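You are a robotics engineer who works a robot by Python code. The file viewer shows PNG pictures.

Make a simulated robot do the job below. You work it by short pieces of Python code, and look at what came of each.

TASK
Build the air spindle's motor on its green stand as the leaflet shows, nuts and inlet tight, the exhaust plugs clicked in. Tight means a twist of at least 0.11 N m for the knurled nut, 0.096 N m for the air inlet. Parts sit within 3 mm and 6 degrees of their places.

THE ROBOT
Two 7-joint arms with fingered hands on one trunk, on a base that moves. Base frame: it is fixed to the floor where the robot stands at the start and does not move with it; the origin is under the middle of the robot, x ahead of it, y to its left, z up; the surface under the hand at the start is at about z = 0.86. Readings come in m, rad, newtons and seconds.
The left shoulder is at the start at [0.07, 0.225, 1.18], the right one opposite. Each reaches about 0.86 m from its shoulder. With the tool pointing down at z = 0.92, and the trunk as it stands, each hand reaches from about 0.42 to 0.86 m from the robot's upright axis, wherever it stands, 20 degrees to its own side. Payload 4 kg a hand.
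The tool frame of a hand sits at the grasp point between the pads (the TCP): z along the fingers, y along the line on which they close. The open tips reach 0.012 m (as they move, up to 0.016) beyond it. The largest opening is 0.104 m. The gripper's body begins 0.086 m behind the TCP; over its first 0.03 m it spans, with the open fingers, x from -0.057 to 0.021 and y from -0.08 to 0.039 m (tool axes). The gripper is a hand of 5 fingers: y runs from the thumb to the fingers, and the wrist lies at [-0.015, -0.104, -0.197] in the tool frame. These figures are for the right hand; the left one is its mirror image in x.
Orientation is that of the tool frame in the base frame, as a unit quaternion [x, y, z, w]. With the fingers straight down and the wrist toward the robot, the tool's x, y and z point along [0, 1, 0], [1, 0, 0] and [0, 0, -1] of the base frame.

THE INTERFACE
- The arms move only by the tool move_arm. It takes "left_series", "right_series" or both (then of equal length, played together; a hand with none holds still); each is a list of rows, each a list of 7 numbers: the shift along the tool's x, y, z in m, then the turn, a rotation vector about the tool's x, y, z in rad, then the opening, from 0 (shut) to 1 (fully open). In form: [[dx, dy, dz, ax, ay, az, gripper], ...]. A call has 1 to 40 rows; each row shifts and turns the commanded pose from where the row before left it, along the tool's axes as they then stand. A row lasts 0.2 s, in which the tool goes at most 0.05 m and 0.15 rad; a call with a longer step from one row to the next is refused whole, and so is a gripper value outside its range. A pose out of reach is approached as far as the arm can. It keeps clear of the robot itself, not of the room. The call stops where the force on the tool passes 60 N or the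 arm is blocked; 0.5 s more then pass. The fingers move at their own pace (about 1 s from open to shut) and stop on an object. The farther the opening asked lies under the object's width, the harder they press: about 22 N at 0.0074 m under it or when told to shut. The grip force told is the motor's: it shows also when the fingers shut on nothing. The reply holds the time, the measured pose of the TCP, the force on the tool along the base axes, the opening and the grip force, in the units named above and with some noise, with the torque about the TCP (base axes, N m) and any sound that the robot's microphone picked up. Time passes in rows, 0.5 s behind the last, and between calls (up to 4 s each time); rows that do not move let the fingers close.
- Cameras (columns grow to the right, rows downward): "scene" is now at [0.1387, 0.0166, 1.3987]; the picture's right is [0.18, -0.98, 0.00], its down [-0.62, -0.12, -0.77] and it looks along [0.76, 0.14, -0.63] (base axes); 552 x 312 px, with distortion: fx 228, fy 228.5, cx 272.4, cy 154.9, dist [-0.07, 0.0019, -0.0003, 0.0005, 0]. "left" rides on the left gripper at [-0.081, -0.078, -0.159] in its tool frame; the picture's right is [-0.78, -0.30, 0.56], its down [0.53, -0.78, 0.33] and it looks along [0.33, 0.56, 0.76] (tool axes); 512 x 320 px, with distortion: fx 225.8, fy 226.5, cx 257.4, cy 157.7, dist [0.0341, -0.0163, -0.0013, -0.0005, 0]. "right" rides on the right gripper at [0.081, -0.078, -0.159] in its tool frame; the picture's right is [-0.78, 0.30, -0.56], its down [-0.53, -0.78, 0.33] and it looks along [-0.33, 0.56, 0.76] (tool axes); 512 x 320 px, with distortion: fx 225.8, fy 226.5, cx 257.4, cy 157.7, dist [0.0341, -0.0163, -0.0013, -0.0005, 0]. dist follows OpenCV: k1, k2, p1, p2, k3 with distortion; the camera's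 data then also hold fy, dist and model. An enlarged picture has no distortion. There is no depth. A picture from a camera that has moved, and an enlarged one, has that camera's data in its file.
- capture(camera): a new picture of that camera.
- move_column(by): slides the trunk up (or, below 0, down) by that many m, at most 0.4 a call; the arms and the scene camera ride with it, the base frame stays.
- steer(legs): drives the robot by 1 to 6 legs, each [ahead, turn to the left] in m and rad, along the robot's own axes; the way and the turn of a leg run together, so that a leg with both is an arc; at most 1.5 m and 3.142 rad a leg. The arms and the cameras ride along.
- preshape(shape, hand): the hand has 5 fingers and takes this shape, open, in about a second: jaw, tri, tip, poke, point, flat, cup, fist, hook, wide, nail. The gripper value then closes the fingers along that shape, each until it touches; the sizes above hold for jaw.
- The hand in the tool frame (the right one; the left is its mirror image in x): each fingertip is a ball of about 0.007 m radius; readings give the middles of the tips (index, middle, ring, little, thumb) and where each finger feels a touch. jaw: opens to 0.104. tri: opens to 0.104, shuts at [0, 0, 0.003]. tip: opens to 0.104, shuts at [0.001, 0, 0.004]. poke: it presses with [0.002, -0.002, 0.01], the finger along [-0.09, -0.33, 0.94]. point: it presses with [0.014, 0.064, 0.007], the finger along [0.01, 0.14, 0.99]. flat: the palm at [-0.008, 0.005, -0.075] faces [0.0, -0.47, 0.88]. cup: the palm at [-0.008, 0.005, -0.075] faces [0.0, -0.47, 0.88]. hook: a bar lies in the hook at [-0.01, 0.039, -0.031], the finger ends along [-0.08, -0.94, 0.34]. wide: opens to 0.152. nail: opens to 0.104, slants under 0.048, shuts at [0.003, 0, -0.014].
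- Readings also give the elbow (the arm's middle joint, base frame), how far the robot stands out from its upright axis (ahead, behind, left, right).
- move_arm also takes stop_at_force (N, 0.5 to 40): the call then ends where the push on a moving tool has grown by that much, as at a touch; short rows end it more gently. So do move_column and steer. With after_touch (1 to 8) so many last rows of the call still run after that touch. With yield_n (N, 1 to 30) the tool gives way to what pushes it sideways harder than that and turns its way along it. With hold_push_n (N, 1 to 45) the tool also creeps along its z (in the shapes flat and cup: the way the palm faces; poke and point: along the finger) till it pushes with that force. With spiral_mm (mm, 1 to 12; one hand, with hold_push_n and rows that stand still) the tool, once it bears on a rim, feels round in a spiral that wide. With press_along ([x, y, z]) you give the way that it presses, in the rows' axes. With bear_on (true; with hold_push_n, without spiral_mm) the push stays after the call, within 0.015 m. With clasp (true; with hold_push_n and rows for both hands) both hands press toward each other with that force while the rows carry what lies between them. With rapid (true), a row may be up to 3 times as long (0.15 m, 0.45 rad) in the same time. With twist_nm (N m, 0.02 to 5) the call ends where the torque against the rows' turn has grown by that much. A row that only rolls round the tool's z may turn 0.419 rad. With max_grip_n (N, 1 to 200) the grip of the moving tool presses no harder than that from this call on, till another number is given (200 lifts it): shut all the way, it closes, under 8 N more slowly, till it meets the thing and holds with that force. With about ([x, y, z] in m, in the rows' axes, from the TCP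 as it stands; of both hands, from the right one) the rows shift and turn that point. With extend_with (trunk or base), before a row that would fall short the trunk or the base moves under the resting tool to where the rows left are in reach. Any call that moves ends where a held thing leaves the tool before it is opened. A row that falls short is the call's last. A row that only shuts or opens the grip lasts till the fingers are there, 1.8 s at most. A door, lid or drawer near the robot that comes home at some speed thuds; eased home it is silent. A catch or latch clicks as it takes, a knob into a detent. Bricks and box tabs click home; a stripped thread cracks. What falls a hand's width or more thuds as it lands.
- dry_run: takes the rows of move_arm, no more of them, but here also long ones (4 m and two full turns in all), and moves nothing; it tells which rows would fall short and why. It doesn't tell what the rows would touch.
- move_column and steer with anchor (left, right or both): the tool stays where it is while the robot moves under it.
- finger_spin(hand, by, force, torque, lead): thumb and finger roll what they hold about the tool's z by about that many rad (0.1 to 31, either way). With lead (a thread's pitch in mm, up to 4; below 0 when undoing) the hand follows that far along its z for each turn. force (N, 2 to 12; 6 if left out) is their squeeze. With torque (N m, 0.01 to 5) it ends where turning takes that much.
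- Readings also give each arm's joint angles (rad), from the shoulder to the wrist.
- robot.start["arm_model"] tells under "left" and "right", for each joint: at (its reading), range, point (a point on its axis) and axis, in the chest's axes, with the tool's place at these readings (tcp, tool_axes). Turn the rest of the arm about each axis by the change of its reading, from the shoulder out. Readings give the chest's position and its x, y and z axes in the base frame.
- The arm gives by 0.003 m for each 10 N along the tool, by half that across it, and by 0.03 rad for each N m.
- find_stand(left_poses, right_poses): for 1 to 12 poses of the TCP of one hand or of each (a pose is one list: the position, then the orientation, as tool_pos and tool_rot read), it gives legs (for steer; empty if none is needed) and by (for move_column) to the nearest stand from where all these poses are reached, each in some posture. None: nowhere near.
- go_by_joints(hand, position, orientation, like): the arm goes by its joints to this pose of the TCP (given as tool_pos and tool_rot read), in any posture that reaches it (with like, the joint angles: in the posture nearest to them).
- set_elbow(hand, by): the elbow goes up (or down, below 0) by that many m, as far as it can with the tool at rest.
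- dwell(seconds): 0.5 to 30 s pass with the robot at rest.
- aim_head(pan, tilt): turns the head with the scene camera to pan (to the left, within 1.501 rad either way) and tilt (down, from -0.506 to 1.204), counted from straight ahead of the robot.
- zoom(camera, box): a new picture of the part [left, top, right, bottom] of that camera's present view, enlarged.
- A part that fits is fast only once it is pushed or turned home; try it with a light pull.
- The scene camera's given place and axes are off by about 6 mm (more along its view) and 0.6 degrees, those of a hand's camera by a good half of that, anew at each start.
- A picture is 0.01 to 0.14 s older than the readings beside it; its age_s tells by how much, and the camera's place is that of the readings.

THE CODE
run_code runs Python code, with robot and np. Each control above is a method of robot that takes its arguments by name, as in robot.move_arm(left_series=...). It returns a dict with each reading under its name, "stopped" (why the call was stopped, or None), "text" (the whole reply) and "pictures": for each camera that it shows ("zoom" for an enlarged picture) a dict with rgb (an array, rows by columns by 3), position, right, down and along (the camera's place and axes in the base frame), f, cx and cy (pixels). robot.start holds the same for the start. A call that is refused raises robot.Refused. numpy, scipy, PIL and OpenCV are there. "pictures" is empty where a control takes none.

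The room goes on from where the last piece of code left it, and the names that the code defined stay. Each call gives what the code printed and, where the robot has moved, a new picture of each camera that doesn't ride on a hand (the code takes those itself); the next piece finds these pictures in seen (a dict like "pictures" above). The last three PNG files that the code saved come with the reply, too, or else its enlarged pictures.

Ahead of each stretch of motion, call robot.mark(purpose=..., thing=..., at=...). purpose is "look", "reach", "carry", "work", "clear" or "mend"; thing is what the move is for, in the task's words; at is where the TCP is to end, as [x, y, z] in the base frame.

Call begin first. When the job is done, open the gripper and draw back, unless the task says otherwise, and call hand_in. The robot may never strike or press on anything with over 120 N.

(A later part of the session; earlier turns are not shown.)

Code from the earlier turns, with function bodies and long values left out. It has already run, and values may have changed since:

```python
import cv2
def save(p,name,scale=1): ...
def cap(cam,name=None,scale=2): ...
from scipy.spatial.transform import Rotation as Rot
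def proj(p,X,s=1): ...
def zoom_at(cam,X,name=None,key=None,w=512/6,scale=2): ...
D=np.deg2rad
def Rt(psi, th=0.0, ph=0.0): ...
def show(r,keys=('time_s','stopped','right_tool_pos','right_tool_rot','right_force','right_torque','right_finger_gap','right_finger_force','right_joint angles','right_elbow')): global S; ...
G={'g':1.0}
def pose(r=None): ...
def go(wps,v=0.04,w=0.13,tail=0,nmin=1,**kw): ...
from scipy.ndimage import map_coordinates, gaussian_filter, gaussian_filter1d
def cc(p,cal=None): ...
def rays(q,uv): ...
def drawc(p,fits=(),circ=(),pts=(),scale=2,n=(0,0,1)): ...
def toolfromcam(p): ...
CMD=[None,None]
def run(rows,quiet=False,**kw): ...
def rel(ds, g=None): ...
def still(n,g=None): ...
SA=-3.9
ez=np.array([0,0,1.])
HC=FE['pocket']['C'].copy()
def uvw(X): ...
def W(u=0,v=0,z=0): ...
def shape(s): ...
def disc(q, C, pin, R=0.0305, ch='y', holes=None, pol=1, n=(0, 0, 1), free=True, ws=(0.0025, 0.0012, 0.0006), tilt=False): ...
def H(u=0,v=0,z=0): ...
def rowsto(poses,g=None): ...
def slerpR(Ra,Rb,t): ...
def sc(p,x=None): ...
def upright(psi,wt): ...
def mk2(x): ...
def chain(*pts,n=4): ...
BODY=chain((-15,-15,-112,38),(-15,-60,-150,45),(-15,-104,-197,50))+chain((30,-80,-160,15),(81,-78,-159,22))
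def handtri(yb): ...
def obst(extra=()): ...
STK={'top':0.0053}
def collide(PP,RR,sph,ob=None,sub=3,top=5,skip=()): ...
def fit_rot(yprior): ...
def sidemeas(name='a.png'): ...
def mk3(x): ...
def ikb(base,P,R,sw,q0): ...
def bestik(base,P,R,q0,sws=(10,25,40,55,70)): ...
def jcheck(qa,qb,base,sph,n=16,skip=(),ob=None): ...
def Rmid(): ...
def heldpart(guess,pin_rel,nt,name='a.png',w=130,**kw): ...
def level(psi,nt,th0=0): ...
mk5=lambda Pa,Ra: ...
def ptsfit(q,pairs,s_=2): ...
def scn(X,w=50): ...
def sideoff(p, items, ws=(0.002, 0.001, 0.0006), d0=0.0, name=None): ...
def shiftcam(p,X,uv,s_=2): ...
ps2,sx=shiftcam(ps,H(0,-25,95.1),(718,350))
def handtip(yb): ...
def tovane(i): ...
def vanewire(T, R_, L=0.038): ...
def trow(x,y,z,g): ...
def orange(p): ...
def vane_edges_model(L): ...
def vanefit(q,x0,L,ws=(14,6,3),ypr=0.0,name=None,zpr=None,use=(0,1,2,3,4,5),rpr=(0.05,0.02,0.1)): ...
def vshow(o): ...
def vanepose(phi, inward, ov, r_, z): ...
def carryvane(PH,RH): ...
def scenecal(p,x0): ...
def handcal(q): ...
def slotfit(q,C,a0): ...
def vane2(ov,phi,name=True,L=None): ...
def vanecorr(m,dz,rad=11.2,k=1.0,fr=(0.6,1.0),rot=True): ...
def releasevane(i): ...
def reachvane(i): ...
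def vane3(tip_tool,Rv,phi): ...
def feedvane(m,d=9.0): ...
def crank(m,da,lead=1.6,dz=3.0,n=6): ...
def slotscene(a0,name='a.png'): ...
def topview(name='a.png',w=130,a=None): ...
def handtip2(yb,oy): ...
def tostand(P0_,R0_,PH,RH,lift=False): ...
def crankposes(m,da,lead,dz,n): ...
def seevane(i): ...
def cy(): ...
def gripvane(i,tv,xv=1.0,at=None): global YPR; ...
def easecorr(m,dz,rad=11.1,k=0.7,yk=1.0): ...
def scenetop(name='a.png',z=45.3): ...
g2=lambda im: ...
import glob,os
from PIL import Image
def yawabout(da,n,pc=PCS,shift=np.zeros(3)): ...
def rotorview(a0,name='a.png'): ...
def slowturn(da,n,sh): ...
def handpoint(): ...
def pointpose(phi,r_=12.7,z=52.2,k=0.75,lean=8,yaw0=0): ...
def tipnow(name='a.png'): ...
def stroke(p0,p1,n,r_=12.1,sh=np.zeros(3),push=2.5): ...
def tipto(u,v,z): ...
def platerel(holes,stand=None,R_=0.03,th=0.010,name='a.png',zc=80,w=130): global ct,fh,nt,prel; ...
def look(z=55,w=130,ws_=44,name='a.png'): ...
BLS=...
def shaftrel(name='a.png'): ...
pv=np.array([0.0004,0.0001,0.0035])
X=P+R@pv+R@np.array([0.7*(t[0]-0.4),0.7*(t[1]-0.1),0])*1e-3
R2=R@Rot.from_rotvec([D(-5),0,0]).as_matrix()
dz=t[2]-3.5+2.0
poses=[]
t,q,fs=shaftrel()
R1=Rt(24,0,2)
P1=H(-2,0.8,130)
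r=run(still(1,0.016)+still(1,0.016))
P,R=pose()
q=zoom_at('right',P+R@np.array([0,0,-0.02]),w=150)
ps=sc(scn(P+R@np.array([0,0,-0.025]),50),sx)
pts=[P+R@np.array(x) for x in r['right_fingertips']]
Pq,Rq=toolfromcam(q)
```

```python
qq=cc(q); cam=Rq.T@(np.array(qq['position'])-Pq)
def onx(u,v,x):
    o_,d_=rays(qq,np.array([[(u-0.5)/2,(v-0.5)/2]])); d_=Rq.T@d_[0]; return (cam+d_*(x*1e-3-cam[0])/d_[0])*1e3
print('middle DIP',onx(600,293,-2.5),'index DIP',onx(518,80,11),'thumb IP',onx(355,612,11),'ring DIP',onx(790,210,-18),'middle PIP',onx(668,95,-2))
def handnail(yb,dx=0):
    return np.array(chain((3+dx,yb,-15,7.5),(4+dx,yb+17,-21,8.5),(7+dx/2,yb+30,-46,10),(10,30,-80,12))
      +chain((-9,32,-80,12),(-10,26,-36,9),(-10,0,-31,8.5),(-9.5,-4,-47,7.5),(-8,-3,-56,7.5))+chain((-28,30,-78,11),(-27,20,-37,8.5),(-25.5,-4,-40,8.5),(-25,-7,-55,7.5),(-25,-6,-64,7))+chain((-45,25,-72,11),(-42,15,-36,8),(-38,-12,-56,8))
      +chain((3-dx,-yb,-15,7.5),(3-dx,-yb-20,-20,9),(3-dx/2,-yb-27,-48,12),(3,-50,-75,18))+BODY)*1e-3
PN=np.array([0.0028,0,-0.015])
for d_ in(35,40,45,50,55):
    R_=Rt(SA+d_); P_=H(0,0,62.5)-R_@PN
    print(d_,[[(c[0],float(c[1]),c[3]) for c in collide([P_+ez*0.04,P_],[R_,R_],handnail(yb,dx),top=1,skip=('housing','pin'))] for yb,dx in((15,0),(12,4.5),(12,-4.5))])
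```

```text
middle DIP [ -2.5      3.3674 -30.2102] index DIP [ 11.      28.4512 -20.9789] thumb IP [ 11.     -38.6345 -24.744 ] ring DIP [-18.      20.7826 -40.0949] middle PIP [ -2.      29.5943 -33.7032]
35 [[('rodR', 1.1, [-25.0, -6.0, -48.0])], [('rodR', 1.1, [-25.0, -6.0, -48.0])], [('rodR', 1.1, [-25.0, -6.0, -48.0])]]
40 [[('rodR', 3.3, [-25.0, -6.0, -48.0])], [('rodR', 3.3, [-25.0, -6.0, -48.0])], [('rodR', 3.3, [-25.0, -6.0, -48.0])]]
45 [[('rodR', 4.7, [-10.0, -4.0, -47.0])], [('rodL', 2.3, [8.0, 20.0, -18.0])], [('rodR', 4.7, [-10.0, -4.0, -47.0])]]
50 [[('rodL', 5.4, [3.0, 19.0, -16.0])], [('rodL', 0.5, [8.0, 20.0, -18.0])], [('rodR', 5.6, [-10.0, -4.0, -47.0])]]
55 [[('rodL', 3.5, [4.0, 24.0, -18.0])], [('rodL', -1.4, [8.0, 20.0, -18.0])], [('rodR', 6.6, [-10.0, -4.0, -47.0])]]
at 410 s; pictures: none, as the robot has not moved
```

```python
RN=Rt(SA+42); P_=H(-0.3,0.9,79)-RN@PN
r=go([(P_+ez*0.02,RN,0.016),(P_,RN,0.016)],tail=1); print(r['right_fingertips'])
t,q,fs=shaftrel()
```

```text
time_s 411.1 | stopped None | right_tool_pos [0.8524, 0.441, 1.0279] | right_force [0.2, 0.5, 0.0] | right_torque [0.03, -0.01, -0.01] | right_finger_gap 0.0165 | right_finger_force 0.0 | right_joint angles [1.114, 1.229, -1.353, 1.292, -2.077, 0.789, -2.426] | 
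  >> right joints allow a turn about the tool's z of: [1.745, -0.175]
  >> stops so far: 1
  meas-cmd mm [ 0.7 -1.5 -0.1] deg [-0.16 -0.03  0.06] ypt [24.5, -0.16, 0.03] swivel,clear (5.1, 0.124)
[[0.0025, 0.0153, -0.0149], [-0.0097, -0.0042, -0.0473], [-0.0254, -0.0072, -0.0551], [-0.0363, -0.0082, -0.0618], [0.0031, -0.0152, -0.0152]]
axis at 65.5 in tool [ 4.6   1.09 -1.74] [31, 3, 38, 73, 53] [-2.25  1.04 -0.55]
at 411 s; pictures: scene, a.png
```

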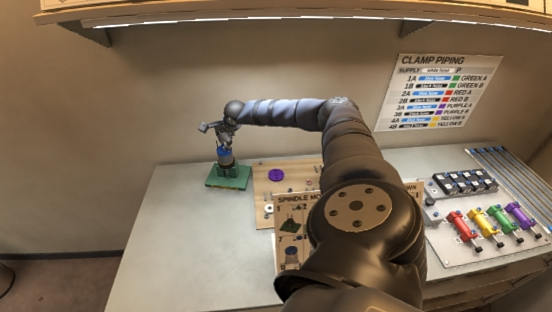

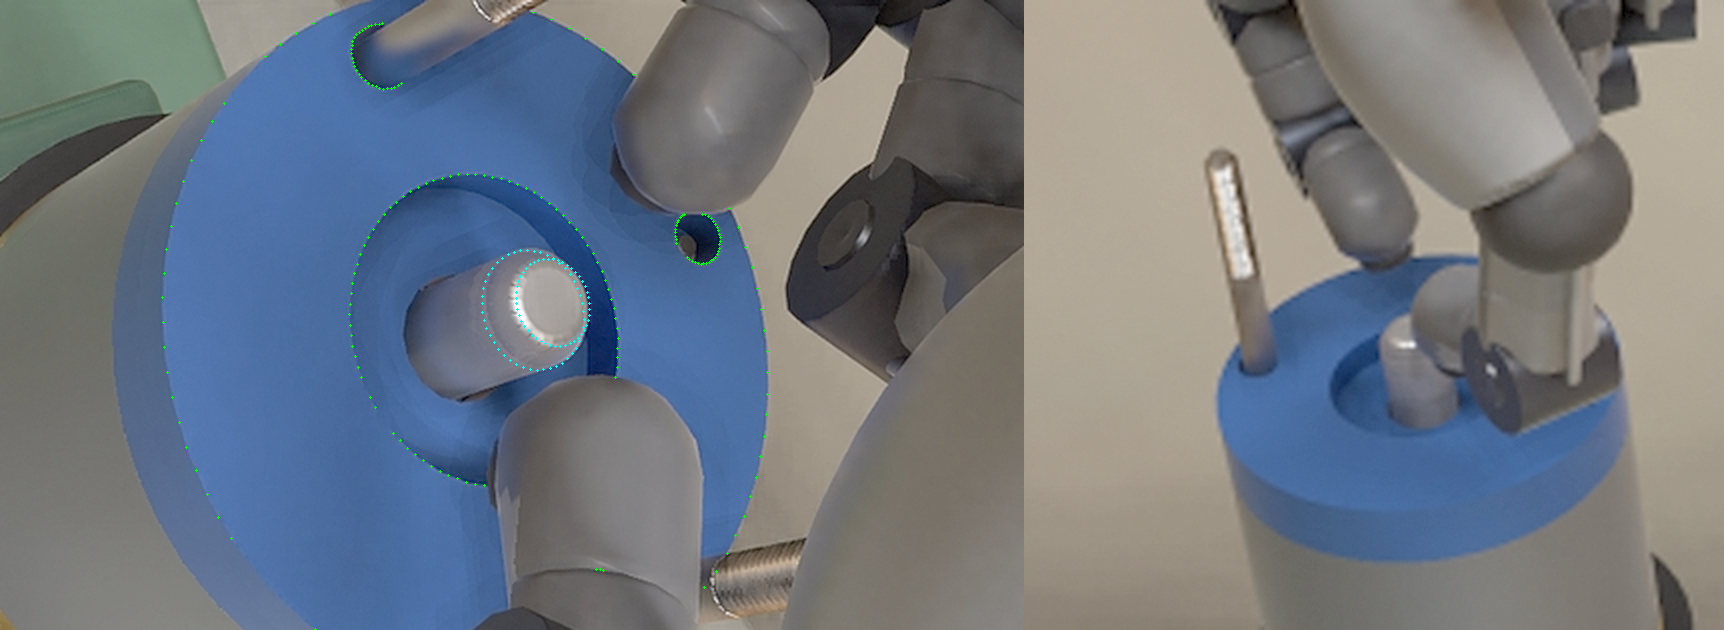

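```python
r=run([trow(0.8,0.2,4,16),trow(0.5,0.15,5,16),trow(0,0,3.5,16),trow(0,0,2,16),trow(0,0,1.5,16),trow(0,0,1.5,16)],stop_at_force=2.5); print(r['right_fingertips'])
t,q,fs=shaftrel(); Pq,Rq=toolfromcam(q); print('tips over the stand',[(uvw(Pq+Rq@np.array(r['right_fingertips'][k])-fs['C'])*1e3).round(1) for k in(0,4)])
```

```text
time_s 412.7 | stopped stopped in row 6 (right hand): the force on the tool changed by as much as was asked; the commanded pose now lies on the row's line, as far along as the tool got | right_tool_pos [0.85, 0.4434, 1.0148] | right_force [-0.1, 0.0, 1.8] | right_torque [0.06, 0.0, 0.02] | right_finger_gap 0.0164 | right_finger_force 0.1 | right_joint angles [1.093, 1.215, -1.358, 1.279, -2.093, 0.763, -2.407] | 
  >> right_touch: [[0.0061, 0.0161, -0.0069], -, -, -, -]
  >> right joints allow a turn about the tool's z of: [1.745, -0.175]
  >> stops so far: 1
  >> stopped in row 6 (right hand): the force on the tool changed by as much as was asked; the commanded pose now lies on the row's line, as far along as the tool got
  meas-cmd mm [-1.7  0.1  4.3] deg [-0.1  -0.02  0.04] ypt [24.5, -0.16, 0.03] swivel,clear (5.8, 0.12)
[[0.0025, 0.0153, -0.0149], [-0.0097, -0.0042, -0.0473], [-0.0254, -0.0072, -0.0551], [-0.0363, -0.0082, -0.0618], [0.0031, -0.0152, -0.0152]]
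axis at 65.5 in tool [  2.44   1.48 -15.24] [23, 6, 27, 61, 30] [-1.46  1.42  0.5 ]
tips over the stand [array([10.2,  9.3, 65.1]), array([-12.8, -10.7,  65.5])]
at 413 s; pictures: scene, a.png
```

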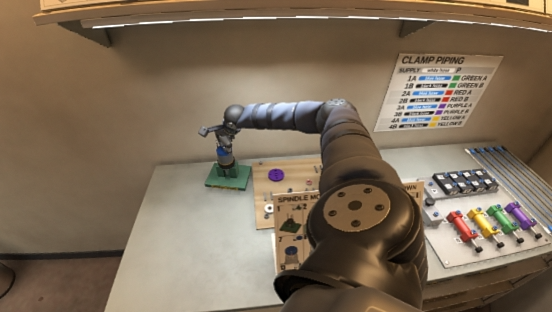

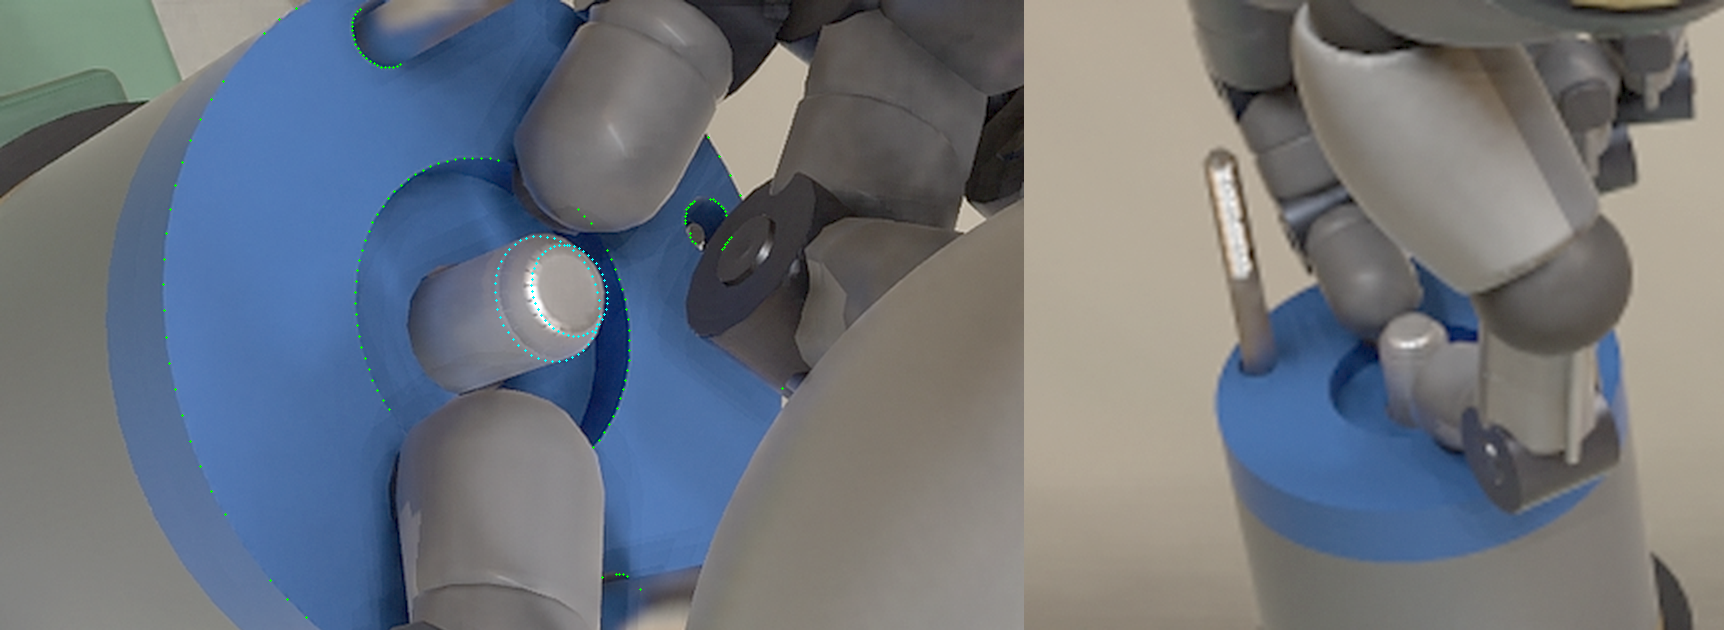

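```python
r=run([trow(0,0.6,0,12)]+still(1,0.0),max_grip_n=6)
r=run(still(3,0.0),hold_push_n=2); print(r['right_fingertips'])
t,q,fs=shaftrel(); Pq,Rq=toolfromcam(q); print('tips over the stand',[(uvw(Pq+Rq@np.array(r['right_fingertips'][k])-fs['C'])*1e3).round(1) for k in(0,4)])
```

```text
time_s 413.8 | stopped None | right_tool_pos [0.8504, 0.4433, 1.0144] | right_force [0.4, -0.6, -0.3] | right_torque [0.02, 0.01, -0.01] | right_finger_gap 0.01 | right_finger_force 6.1 | right_joint angles [1.093, 1.215, -1.36, 1.278, -2.093, 0.763, -2.407] | 
  >> right_touch: [[0.0033, 0.0048, -0.0137], -, -, -, [0.0034, -0.0057, -0.0146]]
  >> right joints allow a turn about the tool's z of: [1.745, -0.175]
  >> stops so far: 1
  meas-cmd mm [-1.9 -0.2 -0.4] deg [-0.2   0.04  0.04] ypt [24.49, -0.22, 0.13] swivel,clear (5.9, 0.12)
time_s 414.8 | stopped None | right_tool_pos [0.852, 0.4436, 1.014] | right_force [1.9, -0.7, 3.8] | right_torque [0.03, -0.03, 0.01] | right_finger_gap 0.0075 | right_finger_force 6.0 | right_joint angles [1.091, 1.213, -1.358, 1.276, -2.096, 0.757, -2.402] | 
  >> right_mean force: [1.18, -0.63, 2.13]
  >> right_touch: [[0.0055, 0.0077, -0.0113], -, -, -, [0.0036, -0.0051, -0.0147]]
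  >> right joints allow a turn about the tool's z of: [1.745, -0.175]
  >> stops so far: 1
  meas-cmd mm [-0.3  0.1 -0.8] deg [ 0.15 -0.05 -0.12] ypt [24.34, 0.06, -0.1] swivel,clear (5.9, 0.119)
[[0.0045, 0.0103, -0.0132], [-0.0083, -0.003, -0.0583], [-0.0247, -0.0064, -0.0647], [-0.0358, -0.0059, -0.0705], [0.0029, -0.0115, -0.0157]]
axis at 65.5 in tool [  2.62   0.7  -15.56] [30, 0, 46, 50, 35] [-1.29  0.24 -0.22]
tips over the stand [array([ 5.9,  7.8, 63.2]), array([-9.3, -8. , 65.6])]
at 415 s; pictures: scene, a.png
```

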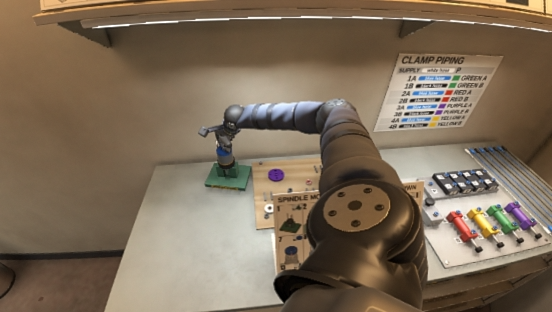

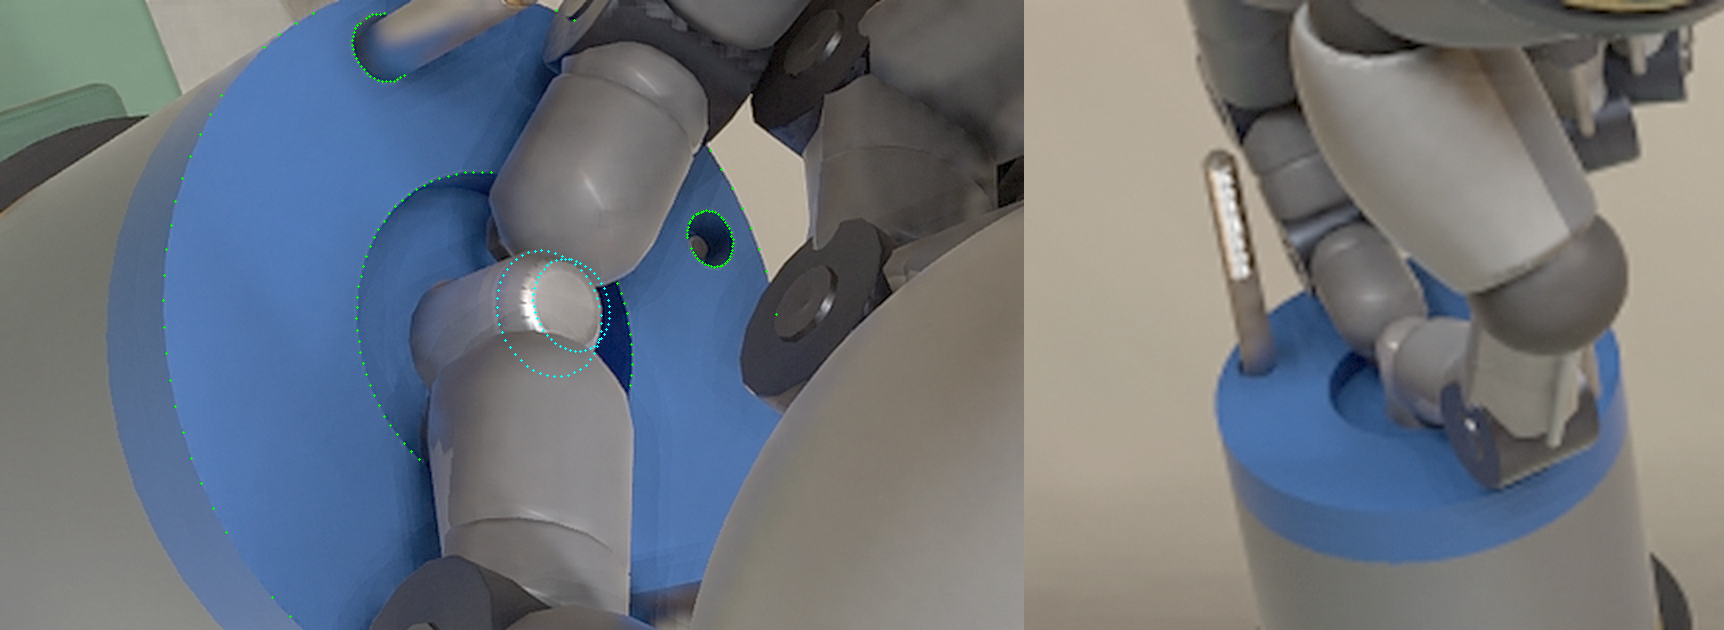

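```python
r=run(rel([[0,0,0.0005]],0.013))
r=robot.finger_spin(hand='right',by=4.0,force=7); show(r); print(r['right_fingertips']); G['g']=(r['right_finger_gap'])/0.104
t,q,fs=shaftrel()
```

```text
time_s 415.6 | stopped None | right_tool_pos [0.8519, 0.4437, 1.0136] | right_force [0.9, -0.9, 1.3] | right_torque [0.02, 0.03, -0.02] | right_finger_gap 0.0113 | right_finger_force 0.0 | right_joint angles [1.089, 1.213, -1.358, 1.274, -2.094, 0.759, -2.403] | 
  >> right_touch: [[0.0067, 0.0126, -0.0093], -, -, -, [0.0034, -0.0138, -0.0077]]
  >> right joints allow a turn about the tool's z of: [1.745, -0.175]
  >> stops so far: 1
  meas-cmd mm [-0.4  0.2 -0.9] deg [-0.01 -0.08 -0.06] ypt [24.4, -0.1, -0.06] swivel,clear (6.0, 0.119)
time_s 422.7 | stopped it turns too hard, or the strokes slip, at about 0.29 N m | right_tool_pos [0.8506, 0.4442, 1.0137] | right_tool_rot [0.542, 0.841, 0.0, 0.001] | right_force [0.6, -0.3, 1.2] | right_torque [0.01, -0.02, 0.06] | right_finger_gap 0.0143 | right_finger_force 0.0 | right_joint angles [1.089, 1.213, -1.358, 1.276, -2.094, 0.757, -2.403] | right_elbow [0.5692, 0.1591, 1.2998] | 
  >> right_mean force: [0.57, 0.09, 2.01]
  >> right_touch: [[0.0065, 0.017, -0.0084], -, -, -, -]
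  >> stops so far: 1
  >> fingers rolled: 1.117
  >> strokes: 2
  >> stopped: it turns too hard, or the strokes slip, at about 0.29 N m
[[0.0031, 0.0128, -0.0151], [-0.0076, -0.0025, -0.0509], [-0.0246, -0.0069, -0.059], [-0.0361, -0.0066, -0.0653], [0.0036, -0.0135, -0.0157]]
axis at 65.5 in tool [  1.69   1.05 -16.31] [20, 16, 33, 55, 26] [ 0.46  0.88 -0.12]
at 423 s; pictures: scene, a.png
```

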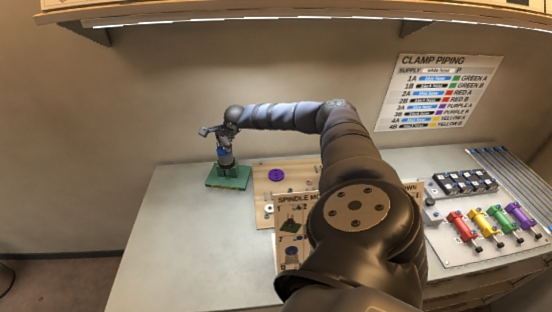

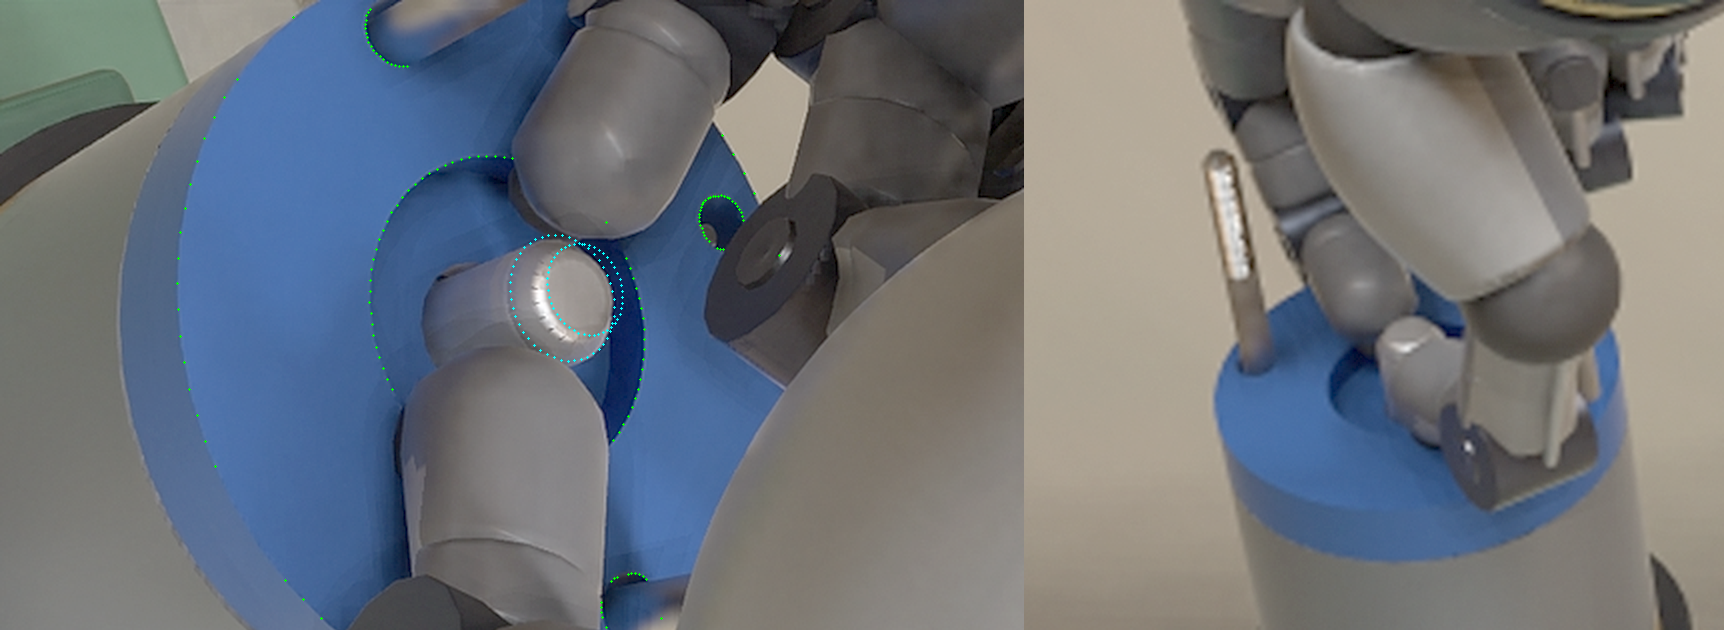

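```python
r=run([trow(-0.6,0.3,-3.5,13)]+still(1,0.0)+still(1,0.0),max_grip_n=6); print(r['right_fingertips'])
t,q,fs=shaftrel(); Pq,Rq=toolfromcam(q); print('tips over the stand',[(uvw(Pq+Rq@np.array(r['right_fingertips'][k])-fs['C'])*1e3).round(1) for k in(0,4)])
```

```text
time_s 424.2 | stopped None | right_tool_pos [0.8536, 0.4433, 1.0174] | right_force [0.4, 0.1, 1.0] | right_torque [-0.01, 0.06, -0.01] | right_finger_gap 0.0052 | right_finger_force 6.3 | right_joint angles [1.094, 1.216, -1.356, 1.278, -2.091, 0.764, -2.41] | 
  >> right_mean force: [0.92, -0.15, 0.13]
  >> right_touch: [[0.003, 0.0025, -0.01], -, -, -, [0.0041, -0.0064, -0.0107]]
  >> right joints allow a turn about the tool's z of: [1.745, -0.175]
  >> stops so far: 1
  meas-cmd mm [ 0.8  0.2 -0.6] deg [ 0.06  0.01 -0.12] ypt [24.34, -0.0, -0.0] swivel,clear (5.7, 0.12)
[[0.0043, 0.0077, -0.014], [-0.0083, -0.003, -0.0533], [-0.0249, -0.0069, -0.061], [-0.035, -0.0065, -0.0664], [0.0029, -0.0124, -0.0161]]
axis at 65.5 in tool [  3.15  -0.09 -12.99] [31, 1, 36, 52, 37] [-1.92  0.47 -0.43]
tips over the stand [array([ 5. ,  6.1, 66.5]), array([-9. , -8.4, 68.6])]
at 424 s; pictures: scene, a.png
```

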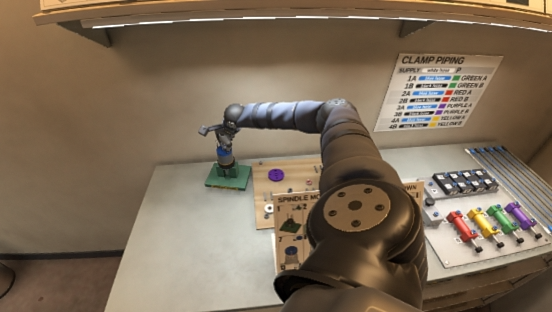

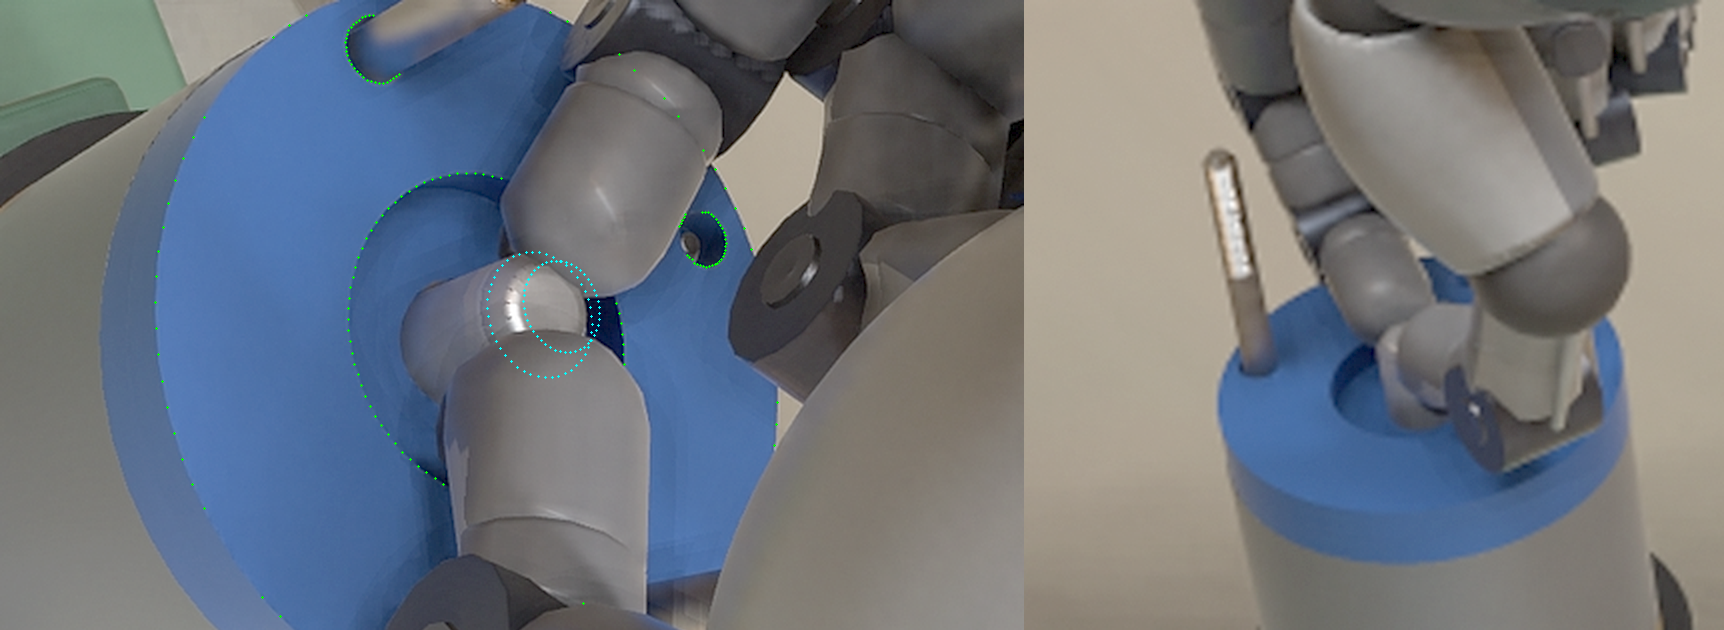

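```python
r=robot.finger_spin(hand='right',by=3.4,force=6); show(r); print(r['right_fingertips']); G['g']=(r['right_finger_gap'])/0.104
t,q,fs=shaftrel()
```

```text
time_s 429.2 | stopped it turns too hard, or the strokes slip, at about 0.19 N m | right_tool_pos [0.8518, 0.4427, 1.0161] | right_tool_rot [0.54, 0.841, 0.0, 0.0] | right_force [0.1, -0.9, -0.2] | right_torque [-0.06, 0.01, 0.03] | right_finger_gap 0.0135 | right_finger_force 0.0 | right_joint angles [1.094, 1.215, -1.356, 1.278, -2.091, 0.764, -2.409] | right_elbow [0.567, 0.1622, 1.2995] | 
  >> stops so far: 1
  >> fingers rolled: 1.169
  >> strokes: 2
  >> stopped: it turns too hard, or the strokes slip, at about 0.19 N m
[[0.0041, 0.0133, -0.0146], [-0.0082, -0.003, -0.0459], [-0.0251, -0.0072, -0.0546], [-0.0353, -0.0082, -0.0603], [0.0032, -0.0137, -0.0159]]
axis at 65.5 in tool [  2.66   0.15 -13.59] [30, 0, 23, 56, 33] [-2.66  0.19  0.29]
at 429 s; pictures: scene, a.png
```

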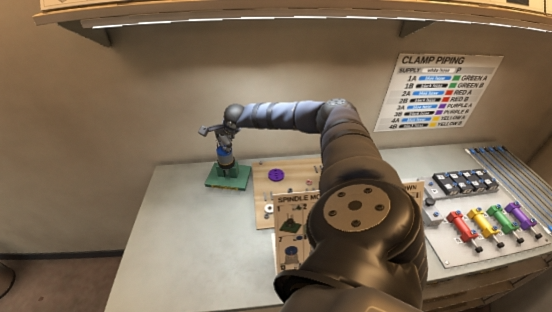

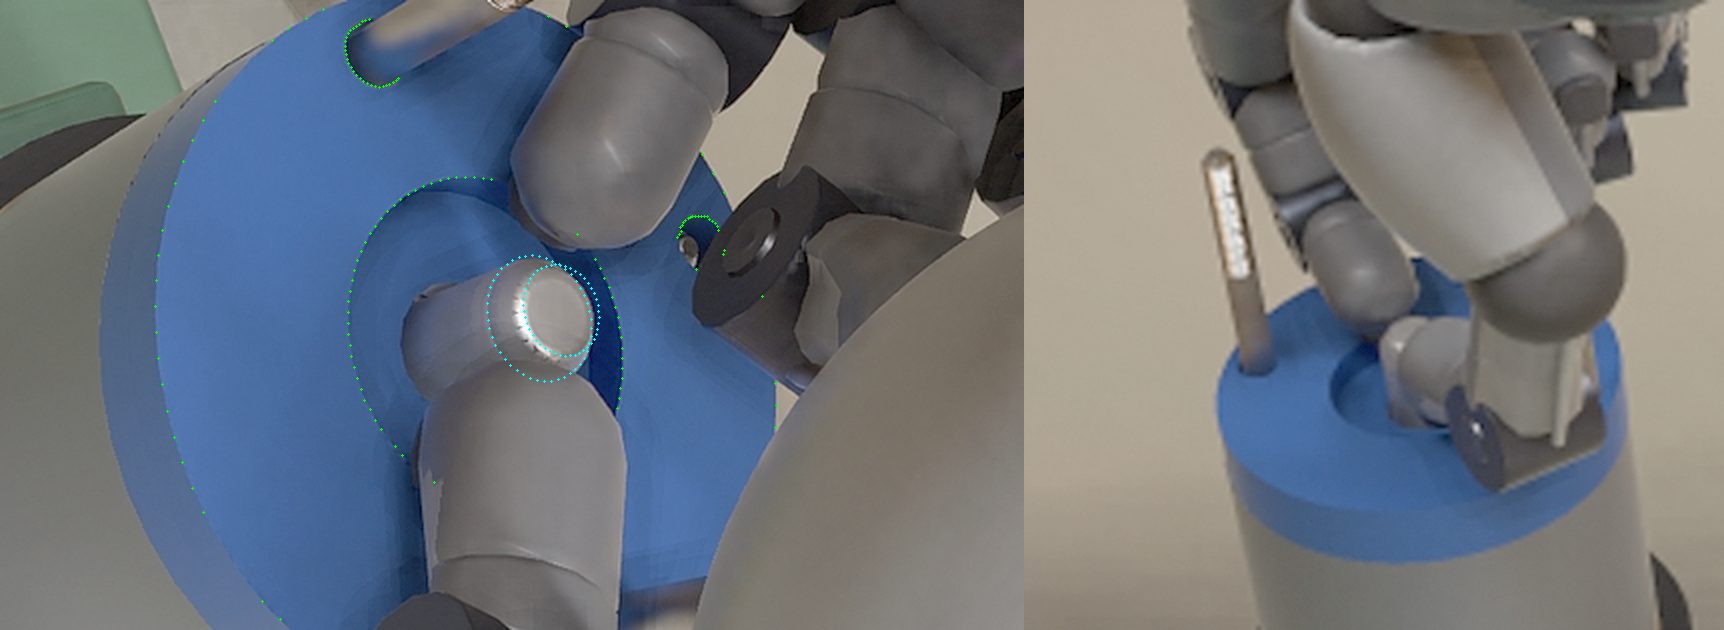

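```python
fl=sorted(glob.glob('pics/*'),key=os.path.getmtime)[-40:]; print([os.path.basename(f) for f in fl])
im=Image.open([f for f in fl if f.endswith('zoom.png')][-2]); print(im.size,im.info.keys(),str(im.info)[:600])
```

```text
['068_zoom.json', '1004_right.png', '980_zoom.png', '1046_zoom.png', '134_right.png', '377_zoom.json', '000_right.json', '435_scene.png', '1062_scene.json', '194_right.png', '501_right.json', '658_right.png', '382_right.json', '1275_zoom.json', '947_right.json', '530_right.png', '913_scene.png', '833_zoom.png', '432_zoom.png', '1260_scene.json', '086_zoom.png', '1306_scene.png', '955_zoom.json', '906_scene.png', '294_zoom.png', '031_right.json', '723_zoom.png', '019_scene.png', '534_right.json', '488_right.png', '1336_right.json', '1208_right.png', '045_right.png', '131_zoom.json', '212_right.png', '069_right.png', '542_zoom.png', '344_right.json', '719_right.png', '439_right.json']
(512, 320) dict_keys([]) {}
at 429 s; pictures: none, as the robot has not moved
```

```python
import json
fl=sorted(glob.glob('pics/*_zoom.json'),key=lambda f:int(os.path.basename(f).split('_')[0]))[-22:]
for f_ in fl:
    j=json.load(open(f_)); print(os.path.basename(f_),{k:(np.round(v,3).tolist() if not isinstance(v,str) else v) for k,v in j.items() if k in('position','f','time_s','camera')})
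print(j.keys())
```

```text
1280_zoom.json {'position': [0.738, 0.47, 1.206], 'f': 1355.1}
1282_zoom.json {'position': [0.738, 0.47, 1.206], 'f': 1356.4}
1287_zoom.json {'position': [0.74, 0.472, 1.177], 'f': 892.0}
1289_zoom.json {'position': [0.161, 0.376, 1.571], 'f': 2831.1}
1297_zoom.json {'position': [0.753, 0.503, 1.201], 'f': 1158.6}
1299_zoom.json {'position': [0.161, 0.376, 1.571], 'f': 2896.9}
1303_zoom.json {'position': [0.741, 0.501, 1.186], 'f': 1157.7}
1305_zoom.json {'position': [0.161, 0.376, 1.571], 'f': 2896.9}
1311_zoom.json {'position': [0.749, 0.487, 1.253], 'f': 773.9}
1313_zoom.json {'position': [0.162, 0.376, 1.571], 'f': 2476.5}
1317_zoom.json {'position': [0.746, 0.482, 1.185], 'f': 1157.7}
1319_zoom.json {'position': [0.161, 0.376, 1.571], 'f': 2896.9}
1323_zoom.json {'position': [0.746, 0.484, 1.173], 'f': 1157.7}
1325_zoom.json {'position': [0.161, 0.376, 1.571], 'f': 2896.9}
1330_zoom.json {'position': [0.746, 0.483, 1.172], 'f': 1157.7}
1332_zoom.json {'position': [0.161, 0.376, 1.571], 'f': 2896.9}
1337_zoom.json {'position': [0.747, 0.484, 1.171], 'f': 1157.7}
1339_zoom.json {'position': [0.161, 0.376, 1.571], 'f': 2896.9}
1343_zoom.json {'position': [0.746, 0.483, 1.174], 'f': 1158.6}
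1345_zoom.json {'position': [0.162, 0.376, 1.571], 'f': 2896.9}
1349_zoom.json {'position': [0.745, 0.484, 1.174], 'f': 1157.7}
1351_zoom.json {'position': [0.162, 0.376, 1.571], 'f': 2896.9}
dict_keys(['position', 'right', 'down', 'along', 'f', 'cx', 'cy', 'age_s'])
at 429 s; pictures: none, as the robot has not moved
```

```python
ims=[]
for n_,c in((1317,(272,153)),(1323,(281,146)),(1337,(286,149)),(1349,(276,158))):
    a=Image.open('pics/%d_zoom.png'%n_).convert('L').crop((c[0]-40,c[1]-40,c[0]+40,c[1]+40)).resize((480,480),Image.BICUBIC); a=np.array(a).astype(float)
    hp=a-gaussian_filter(a,10); ims.append(np.vstack([np.clip((a-60)*1.3,0,255),np.clip(128+hp*6,0,255)]))
Image.fromarray(np.hstack(ims).astype(np.uint8)).save('a.png')
```

```text
at 429 s; pictures: a.png
```

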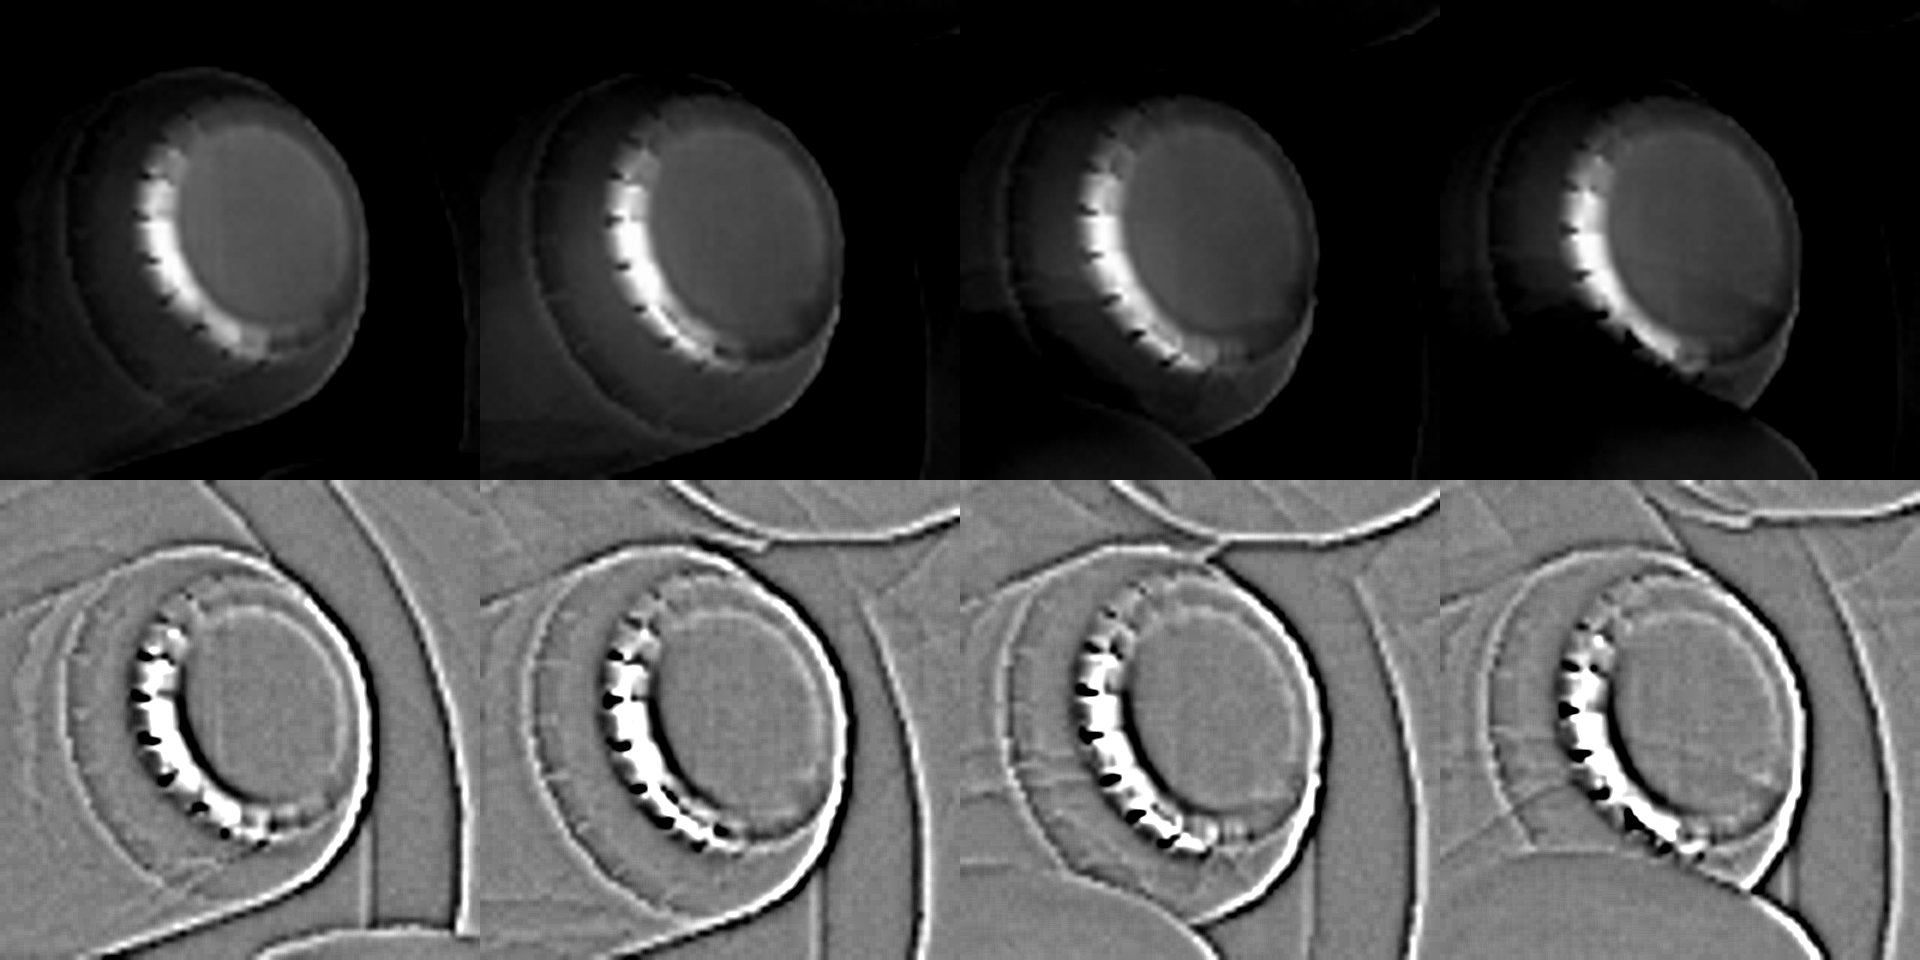

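```python
def tippic():
    P,R=pose(); q=robot.zoom(camera='right',box=BOX)['pictures']['zoom']; return np.asarray(q['rgb']).astype(float).mean(2)
c_=cap('right'); c_=c_ if 'rgb' in c_ else c_['right']
r=run([trow(0,0.2,0.5,0)]+still(1,0.0),max_grip_n=8); print(r['right_fingertips'])
P,R=pose(); c_=cap('right'); X=P+R@np.array([0.003,0,-0.013])
q=zoom_at('right',X,w=85.4)
```

```text
time_s 430.7 | stopped None | right_tool_pos [0.8528, 0.4429, 1.0165] | right_force [0.1, 0.1, 1.7] | right_torque [0.01, 0.02, 0.04] | right_finger_gap 0.0052 | right_finger_force 8.0 | right_joint angles [1.094, 1.216, -1.356, 1.278, -2.091, 0.766, -2.409] | 
  >> right_touch: [[0.004, 0.004, -0.0091], -, -, -, [0.0046, -0.0055, -0.0113]]
  >> right joints allow a turn about the tool's z of: [1.745, -0.175]
  >> stops so far: 1
  meas-cmd mm [-0.2 -0.3 -1. ] deg [ 0.06  0.01 -0.06] ypt [24.4, -0.0, -0.0] swivel,clear (5.7, 0.12)
[[0.0039, 0.0073, -0.0145], [-0.0089, -0.0038, -0.0552], [-0.0232, -0.0069, -0.0625], [-0.0362, -0.0086, -0.0683], [0.0017, -0.0121, -0.0153]]
at 431 s; pictures: scene, 1357_zoom.png
```

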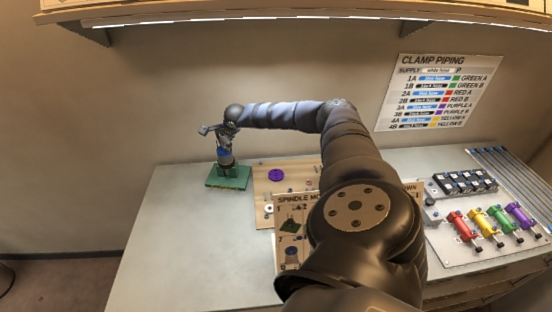

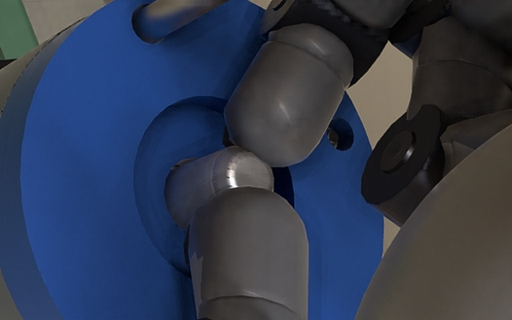

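```python
PCS=np.array([0.0037,-0.0008,-0.011])
def tipcrop():
    P,R=pose(); q=zoom_at('right',P+R@np.array([0.003,0,-0.013]),w=85.4); Pq,Rq=toolfromcam(q); c=proj(cc(q),Pq+Rq@np.array([0.0045,-0.001,-0.0125]))
    a=cv2.warpAffine(np.asarray(q['rgb']).astype(np.float32).mean(2),np.array([[7,0,240-7*c[0]],[0,7,240-7*c[1]]],float),(480,480),flags=cv2.INTER_CUBIC)
    hp=a-gaussian_filter(a,10); im=np.vstack([np.clip((a/255).clip(0)**0.6*255,0,255),np.clip(128+hp*6,0,255)]).astype(np.uint8)
    im=np.dstack([im]*3); im[::40,::8]=(255,255,0); return im
A0=tipcrop()
r=run(rowsto(yawabout(-7,4,pc=PCS))+still(3),stop_at_force=5); print(r['right_fingertips'][0],r['right_fingertips'][4])
A1=tipcrop(); save({'rgb':np.hstack([A0,A1])},'a.png',1)
```

```text
time_s 432.2 | stopped None | right_tool_pos [0.8528, 0.4426, 1.0165] | right_force [0.6, 0.2, 1.5] | right_torque [0.02, 0.02, 0.0] | right_finger_gap 0.005 | right_finger_force 7.7 | right_joint angles [1.094, 1.203, -1.351, 1.299, -2.19, 0.836, -2.227] | 
  >> right_mean force: [0.51, -0.1, 1.96]
  >> right_touch: [[0.0026, 0.0029, -0.0104], -, -, -, [0.0032, -0.0059, -0.0107]]
  >> right joints allow a turn about the tool's z of: [1.571, -0.349]
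  >> stops so far: 1
  meas-cmd mm [ 0.2 -0.3 -1. ] deg [ 0.24 -0.13 -0.05] ypt [17.41, 0.14, -0.18] swivel,clear (5.0, 0.119)
[0.0039, 0.0073, -0.0145] [0.0021, -0.0115, -0.0154]
at 432 s; pictures: scene, a.png
```

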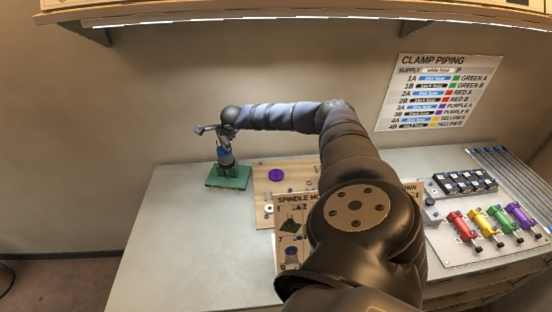

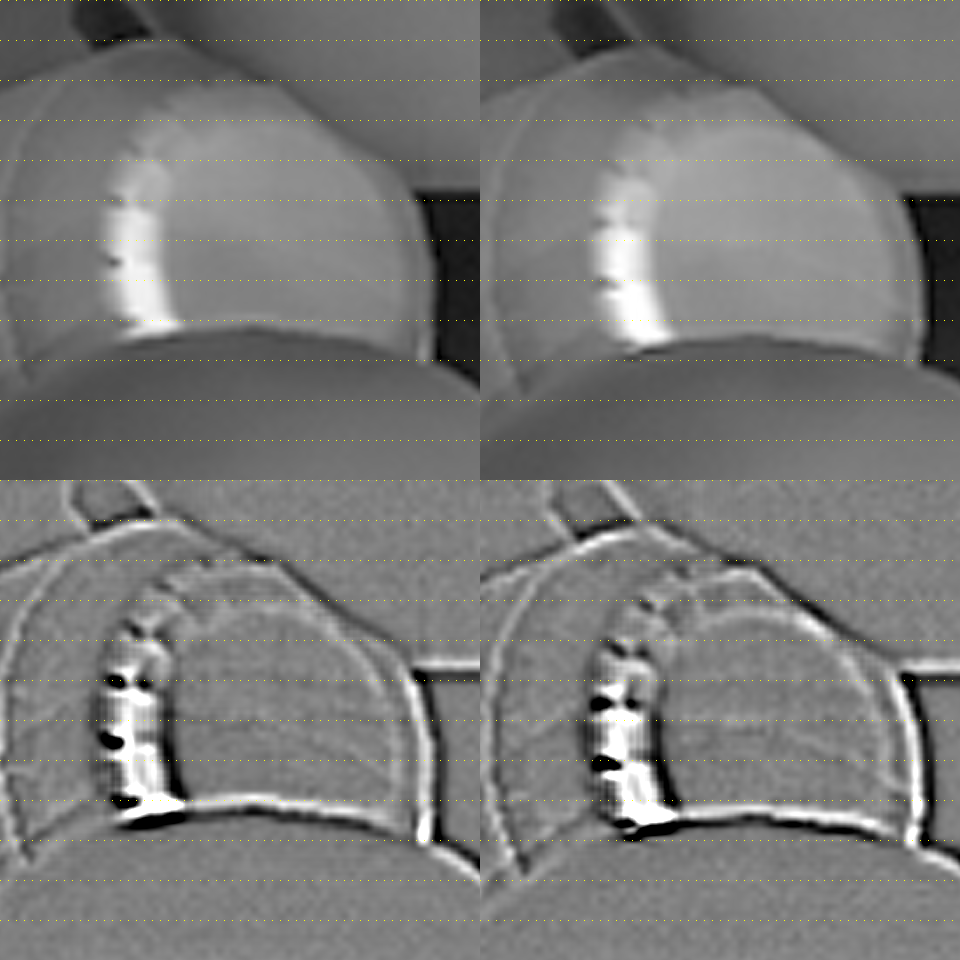

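```python
r=run(rowsto(yawabout(7,3,pc=PCS)),stop_at_force=5); A2=tipcrop()
r=run(rowsto(yawabout(7,3,pc=PCS))+still(2),stop_at_force=5); A3=tipcrop()
save({'rgb':np.hstack([A0,A1,A2,A3])},'a.png',1)
```

```text
time_s 433.2 | stopped None | right_tool_pos [0.8526, 0.442, 1.0168] | right_force [1.3, 0.4, 3.0] | right_torque [-0.02, 0.04, 0.01] | right_finger_gap 0.0049 | right_finger_force 8.0 | right_joint angles [1.089, 1.22, -1.351, 1.283, -2.098, 0.763, -2.4] | 
  >> right_touch: [[0.0055, 0.004, -0.0086], -, -, -, [0.0042, -0.0055, -0.0076]]
  >> right joints allow a turn about the tool's z of: [1.745, -0.175]
  >> stops so far: 1
  meas-cmd mm [-0.4 -1.2 -0.7] deg [ 0.03 -0.24 -0.22] ypt [24.24, -0.13, -0.22] swivel,clear (5.7, 0.12)
time_s 434.4 | stopped None | right_tool_pos [0.8529, 0.4426, 1.0175] | right_force [1.8, -0.8, 2.5] | right_torque [0.0, 0.03, -0.06] | right_finger_gap 0.005 | right_finger_force 7.9 | right_joint angles [1.086, 1.225, -1.347, 1.25, -1.969, 0.703, -2.618] | 
  >> right_mean force: [1.65, 0.1, 2.58]
  >> right_touch: [[0.0049, 0.0048, -0.008], -, -, -, [0.0059, -0.0061, -0.0087]]
  >> right joints allow a turn about the tool's z of: [1.92, -0.175]
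  >> stops so far: 1
  meas-cmd mm [-0.4 -0.9 -0. ] deg [ 0.2  -0.19 -0.28] ypt [31.18, 0.01, -0.26] swivel,clear (6.0, 0.12)
at 434 s; pictures: scene, a.png
```

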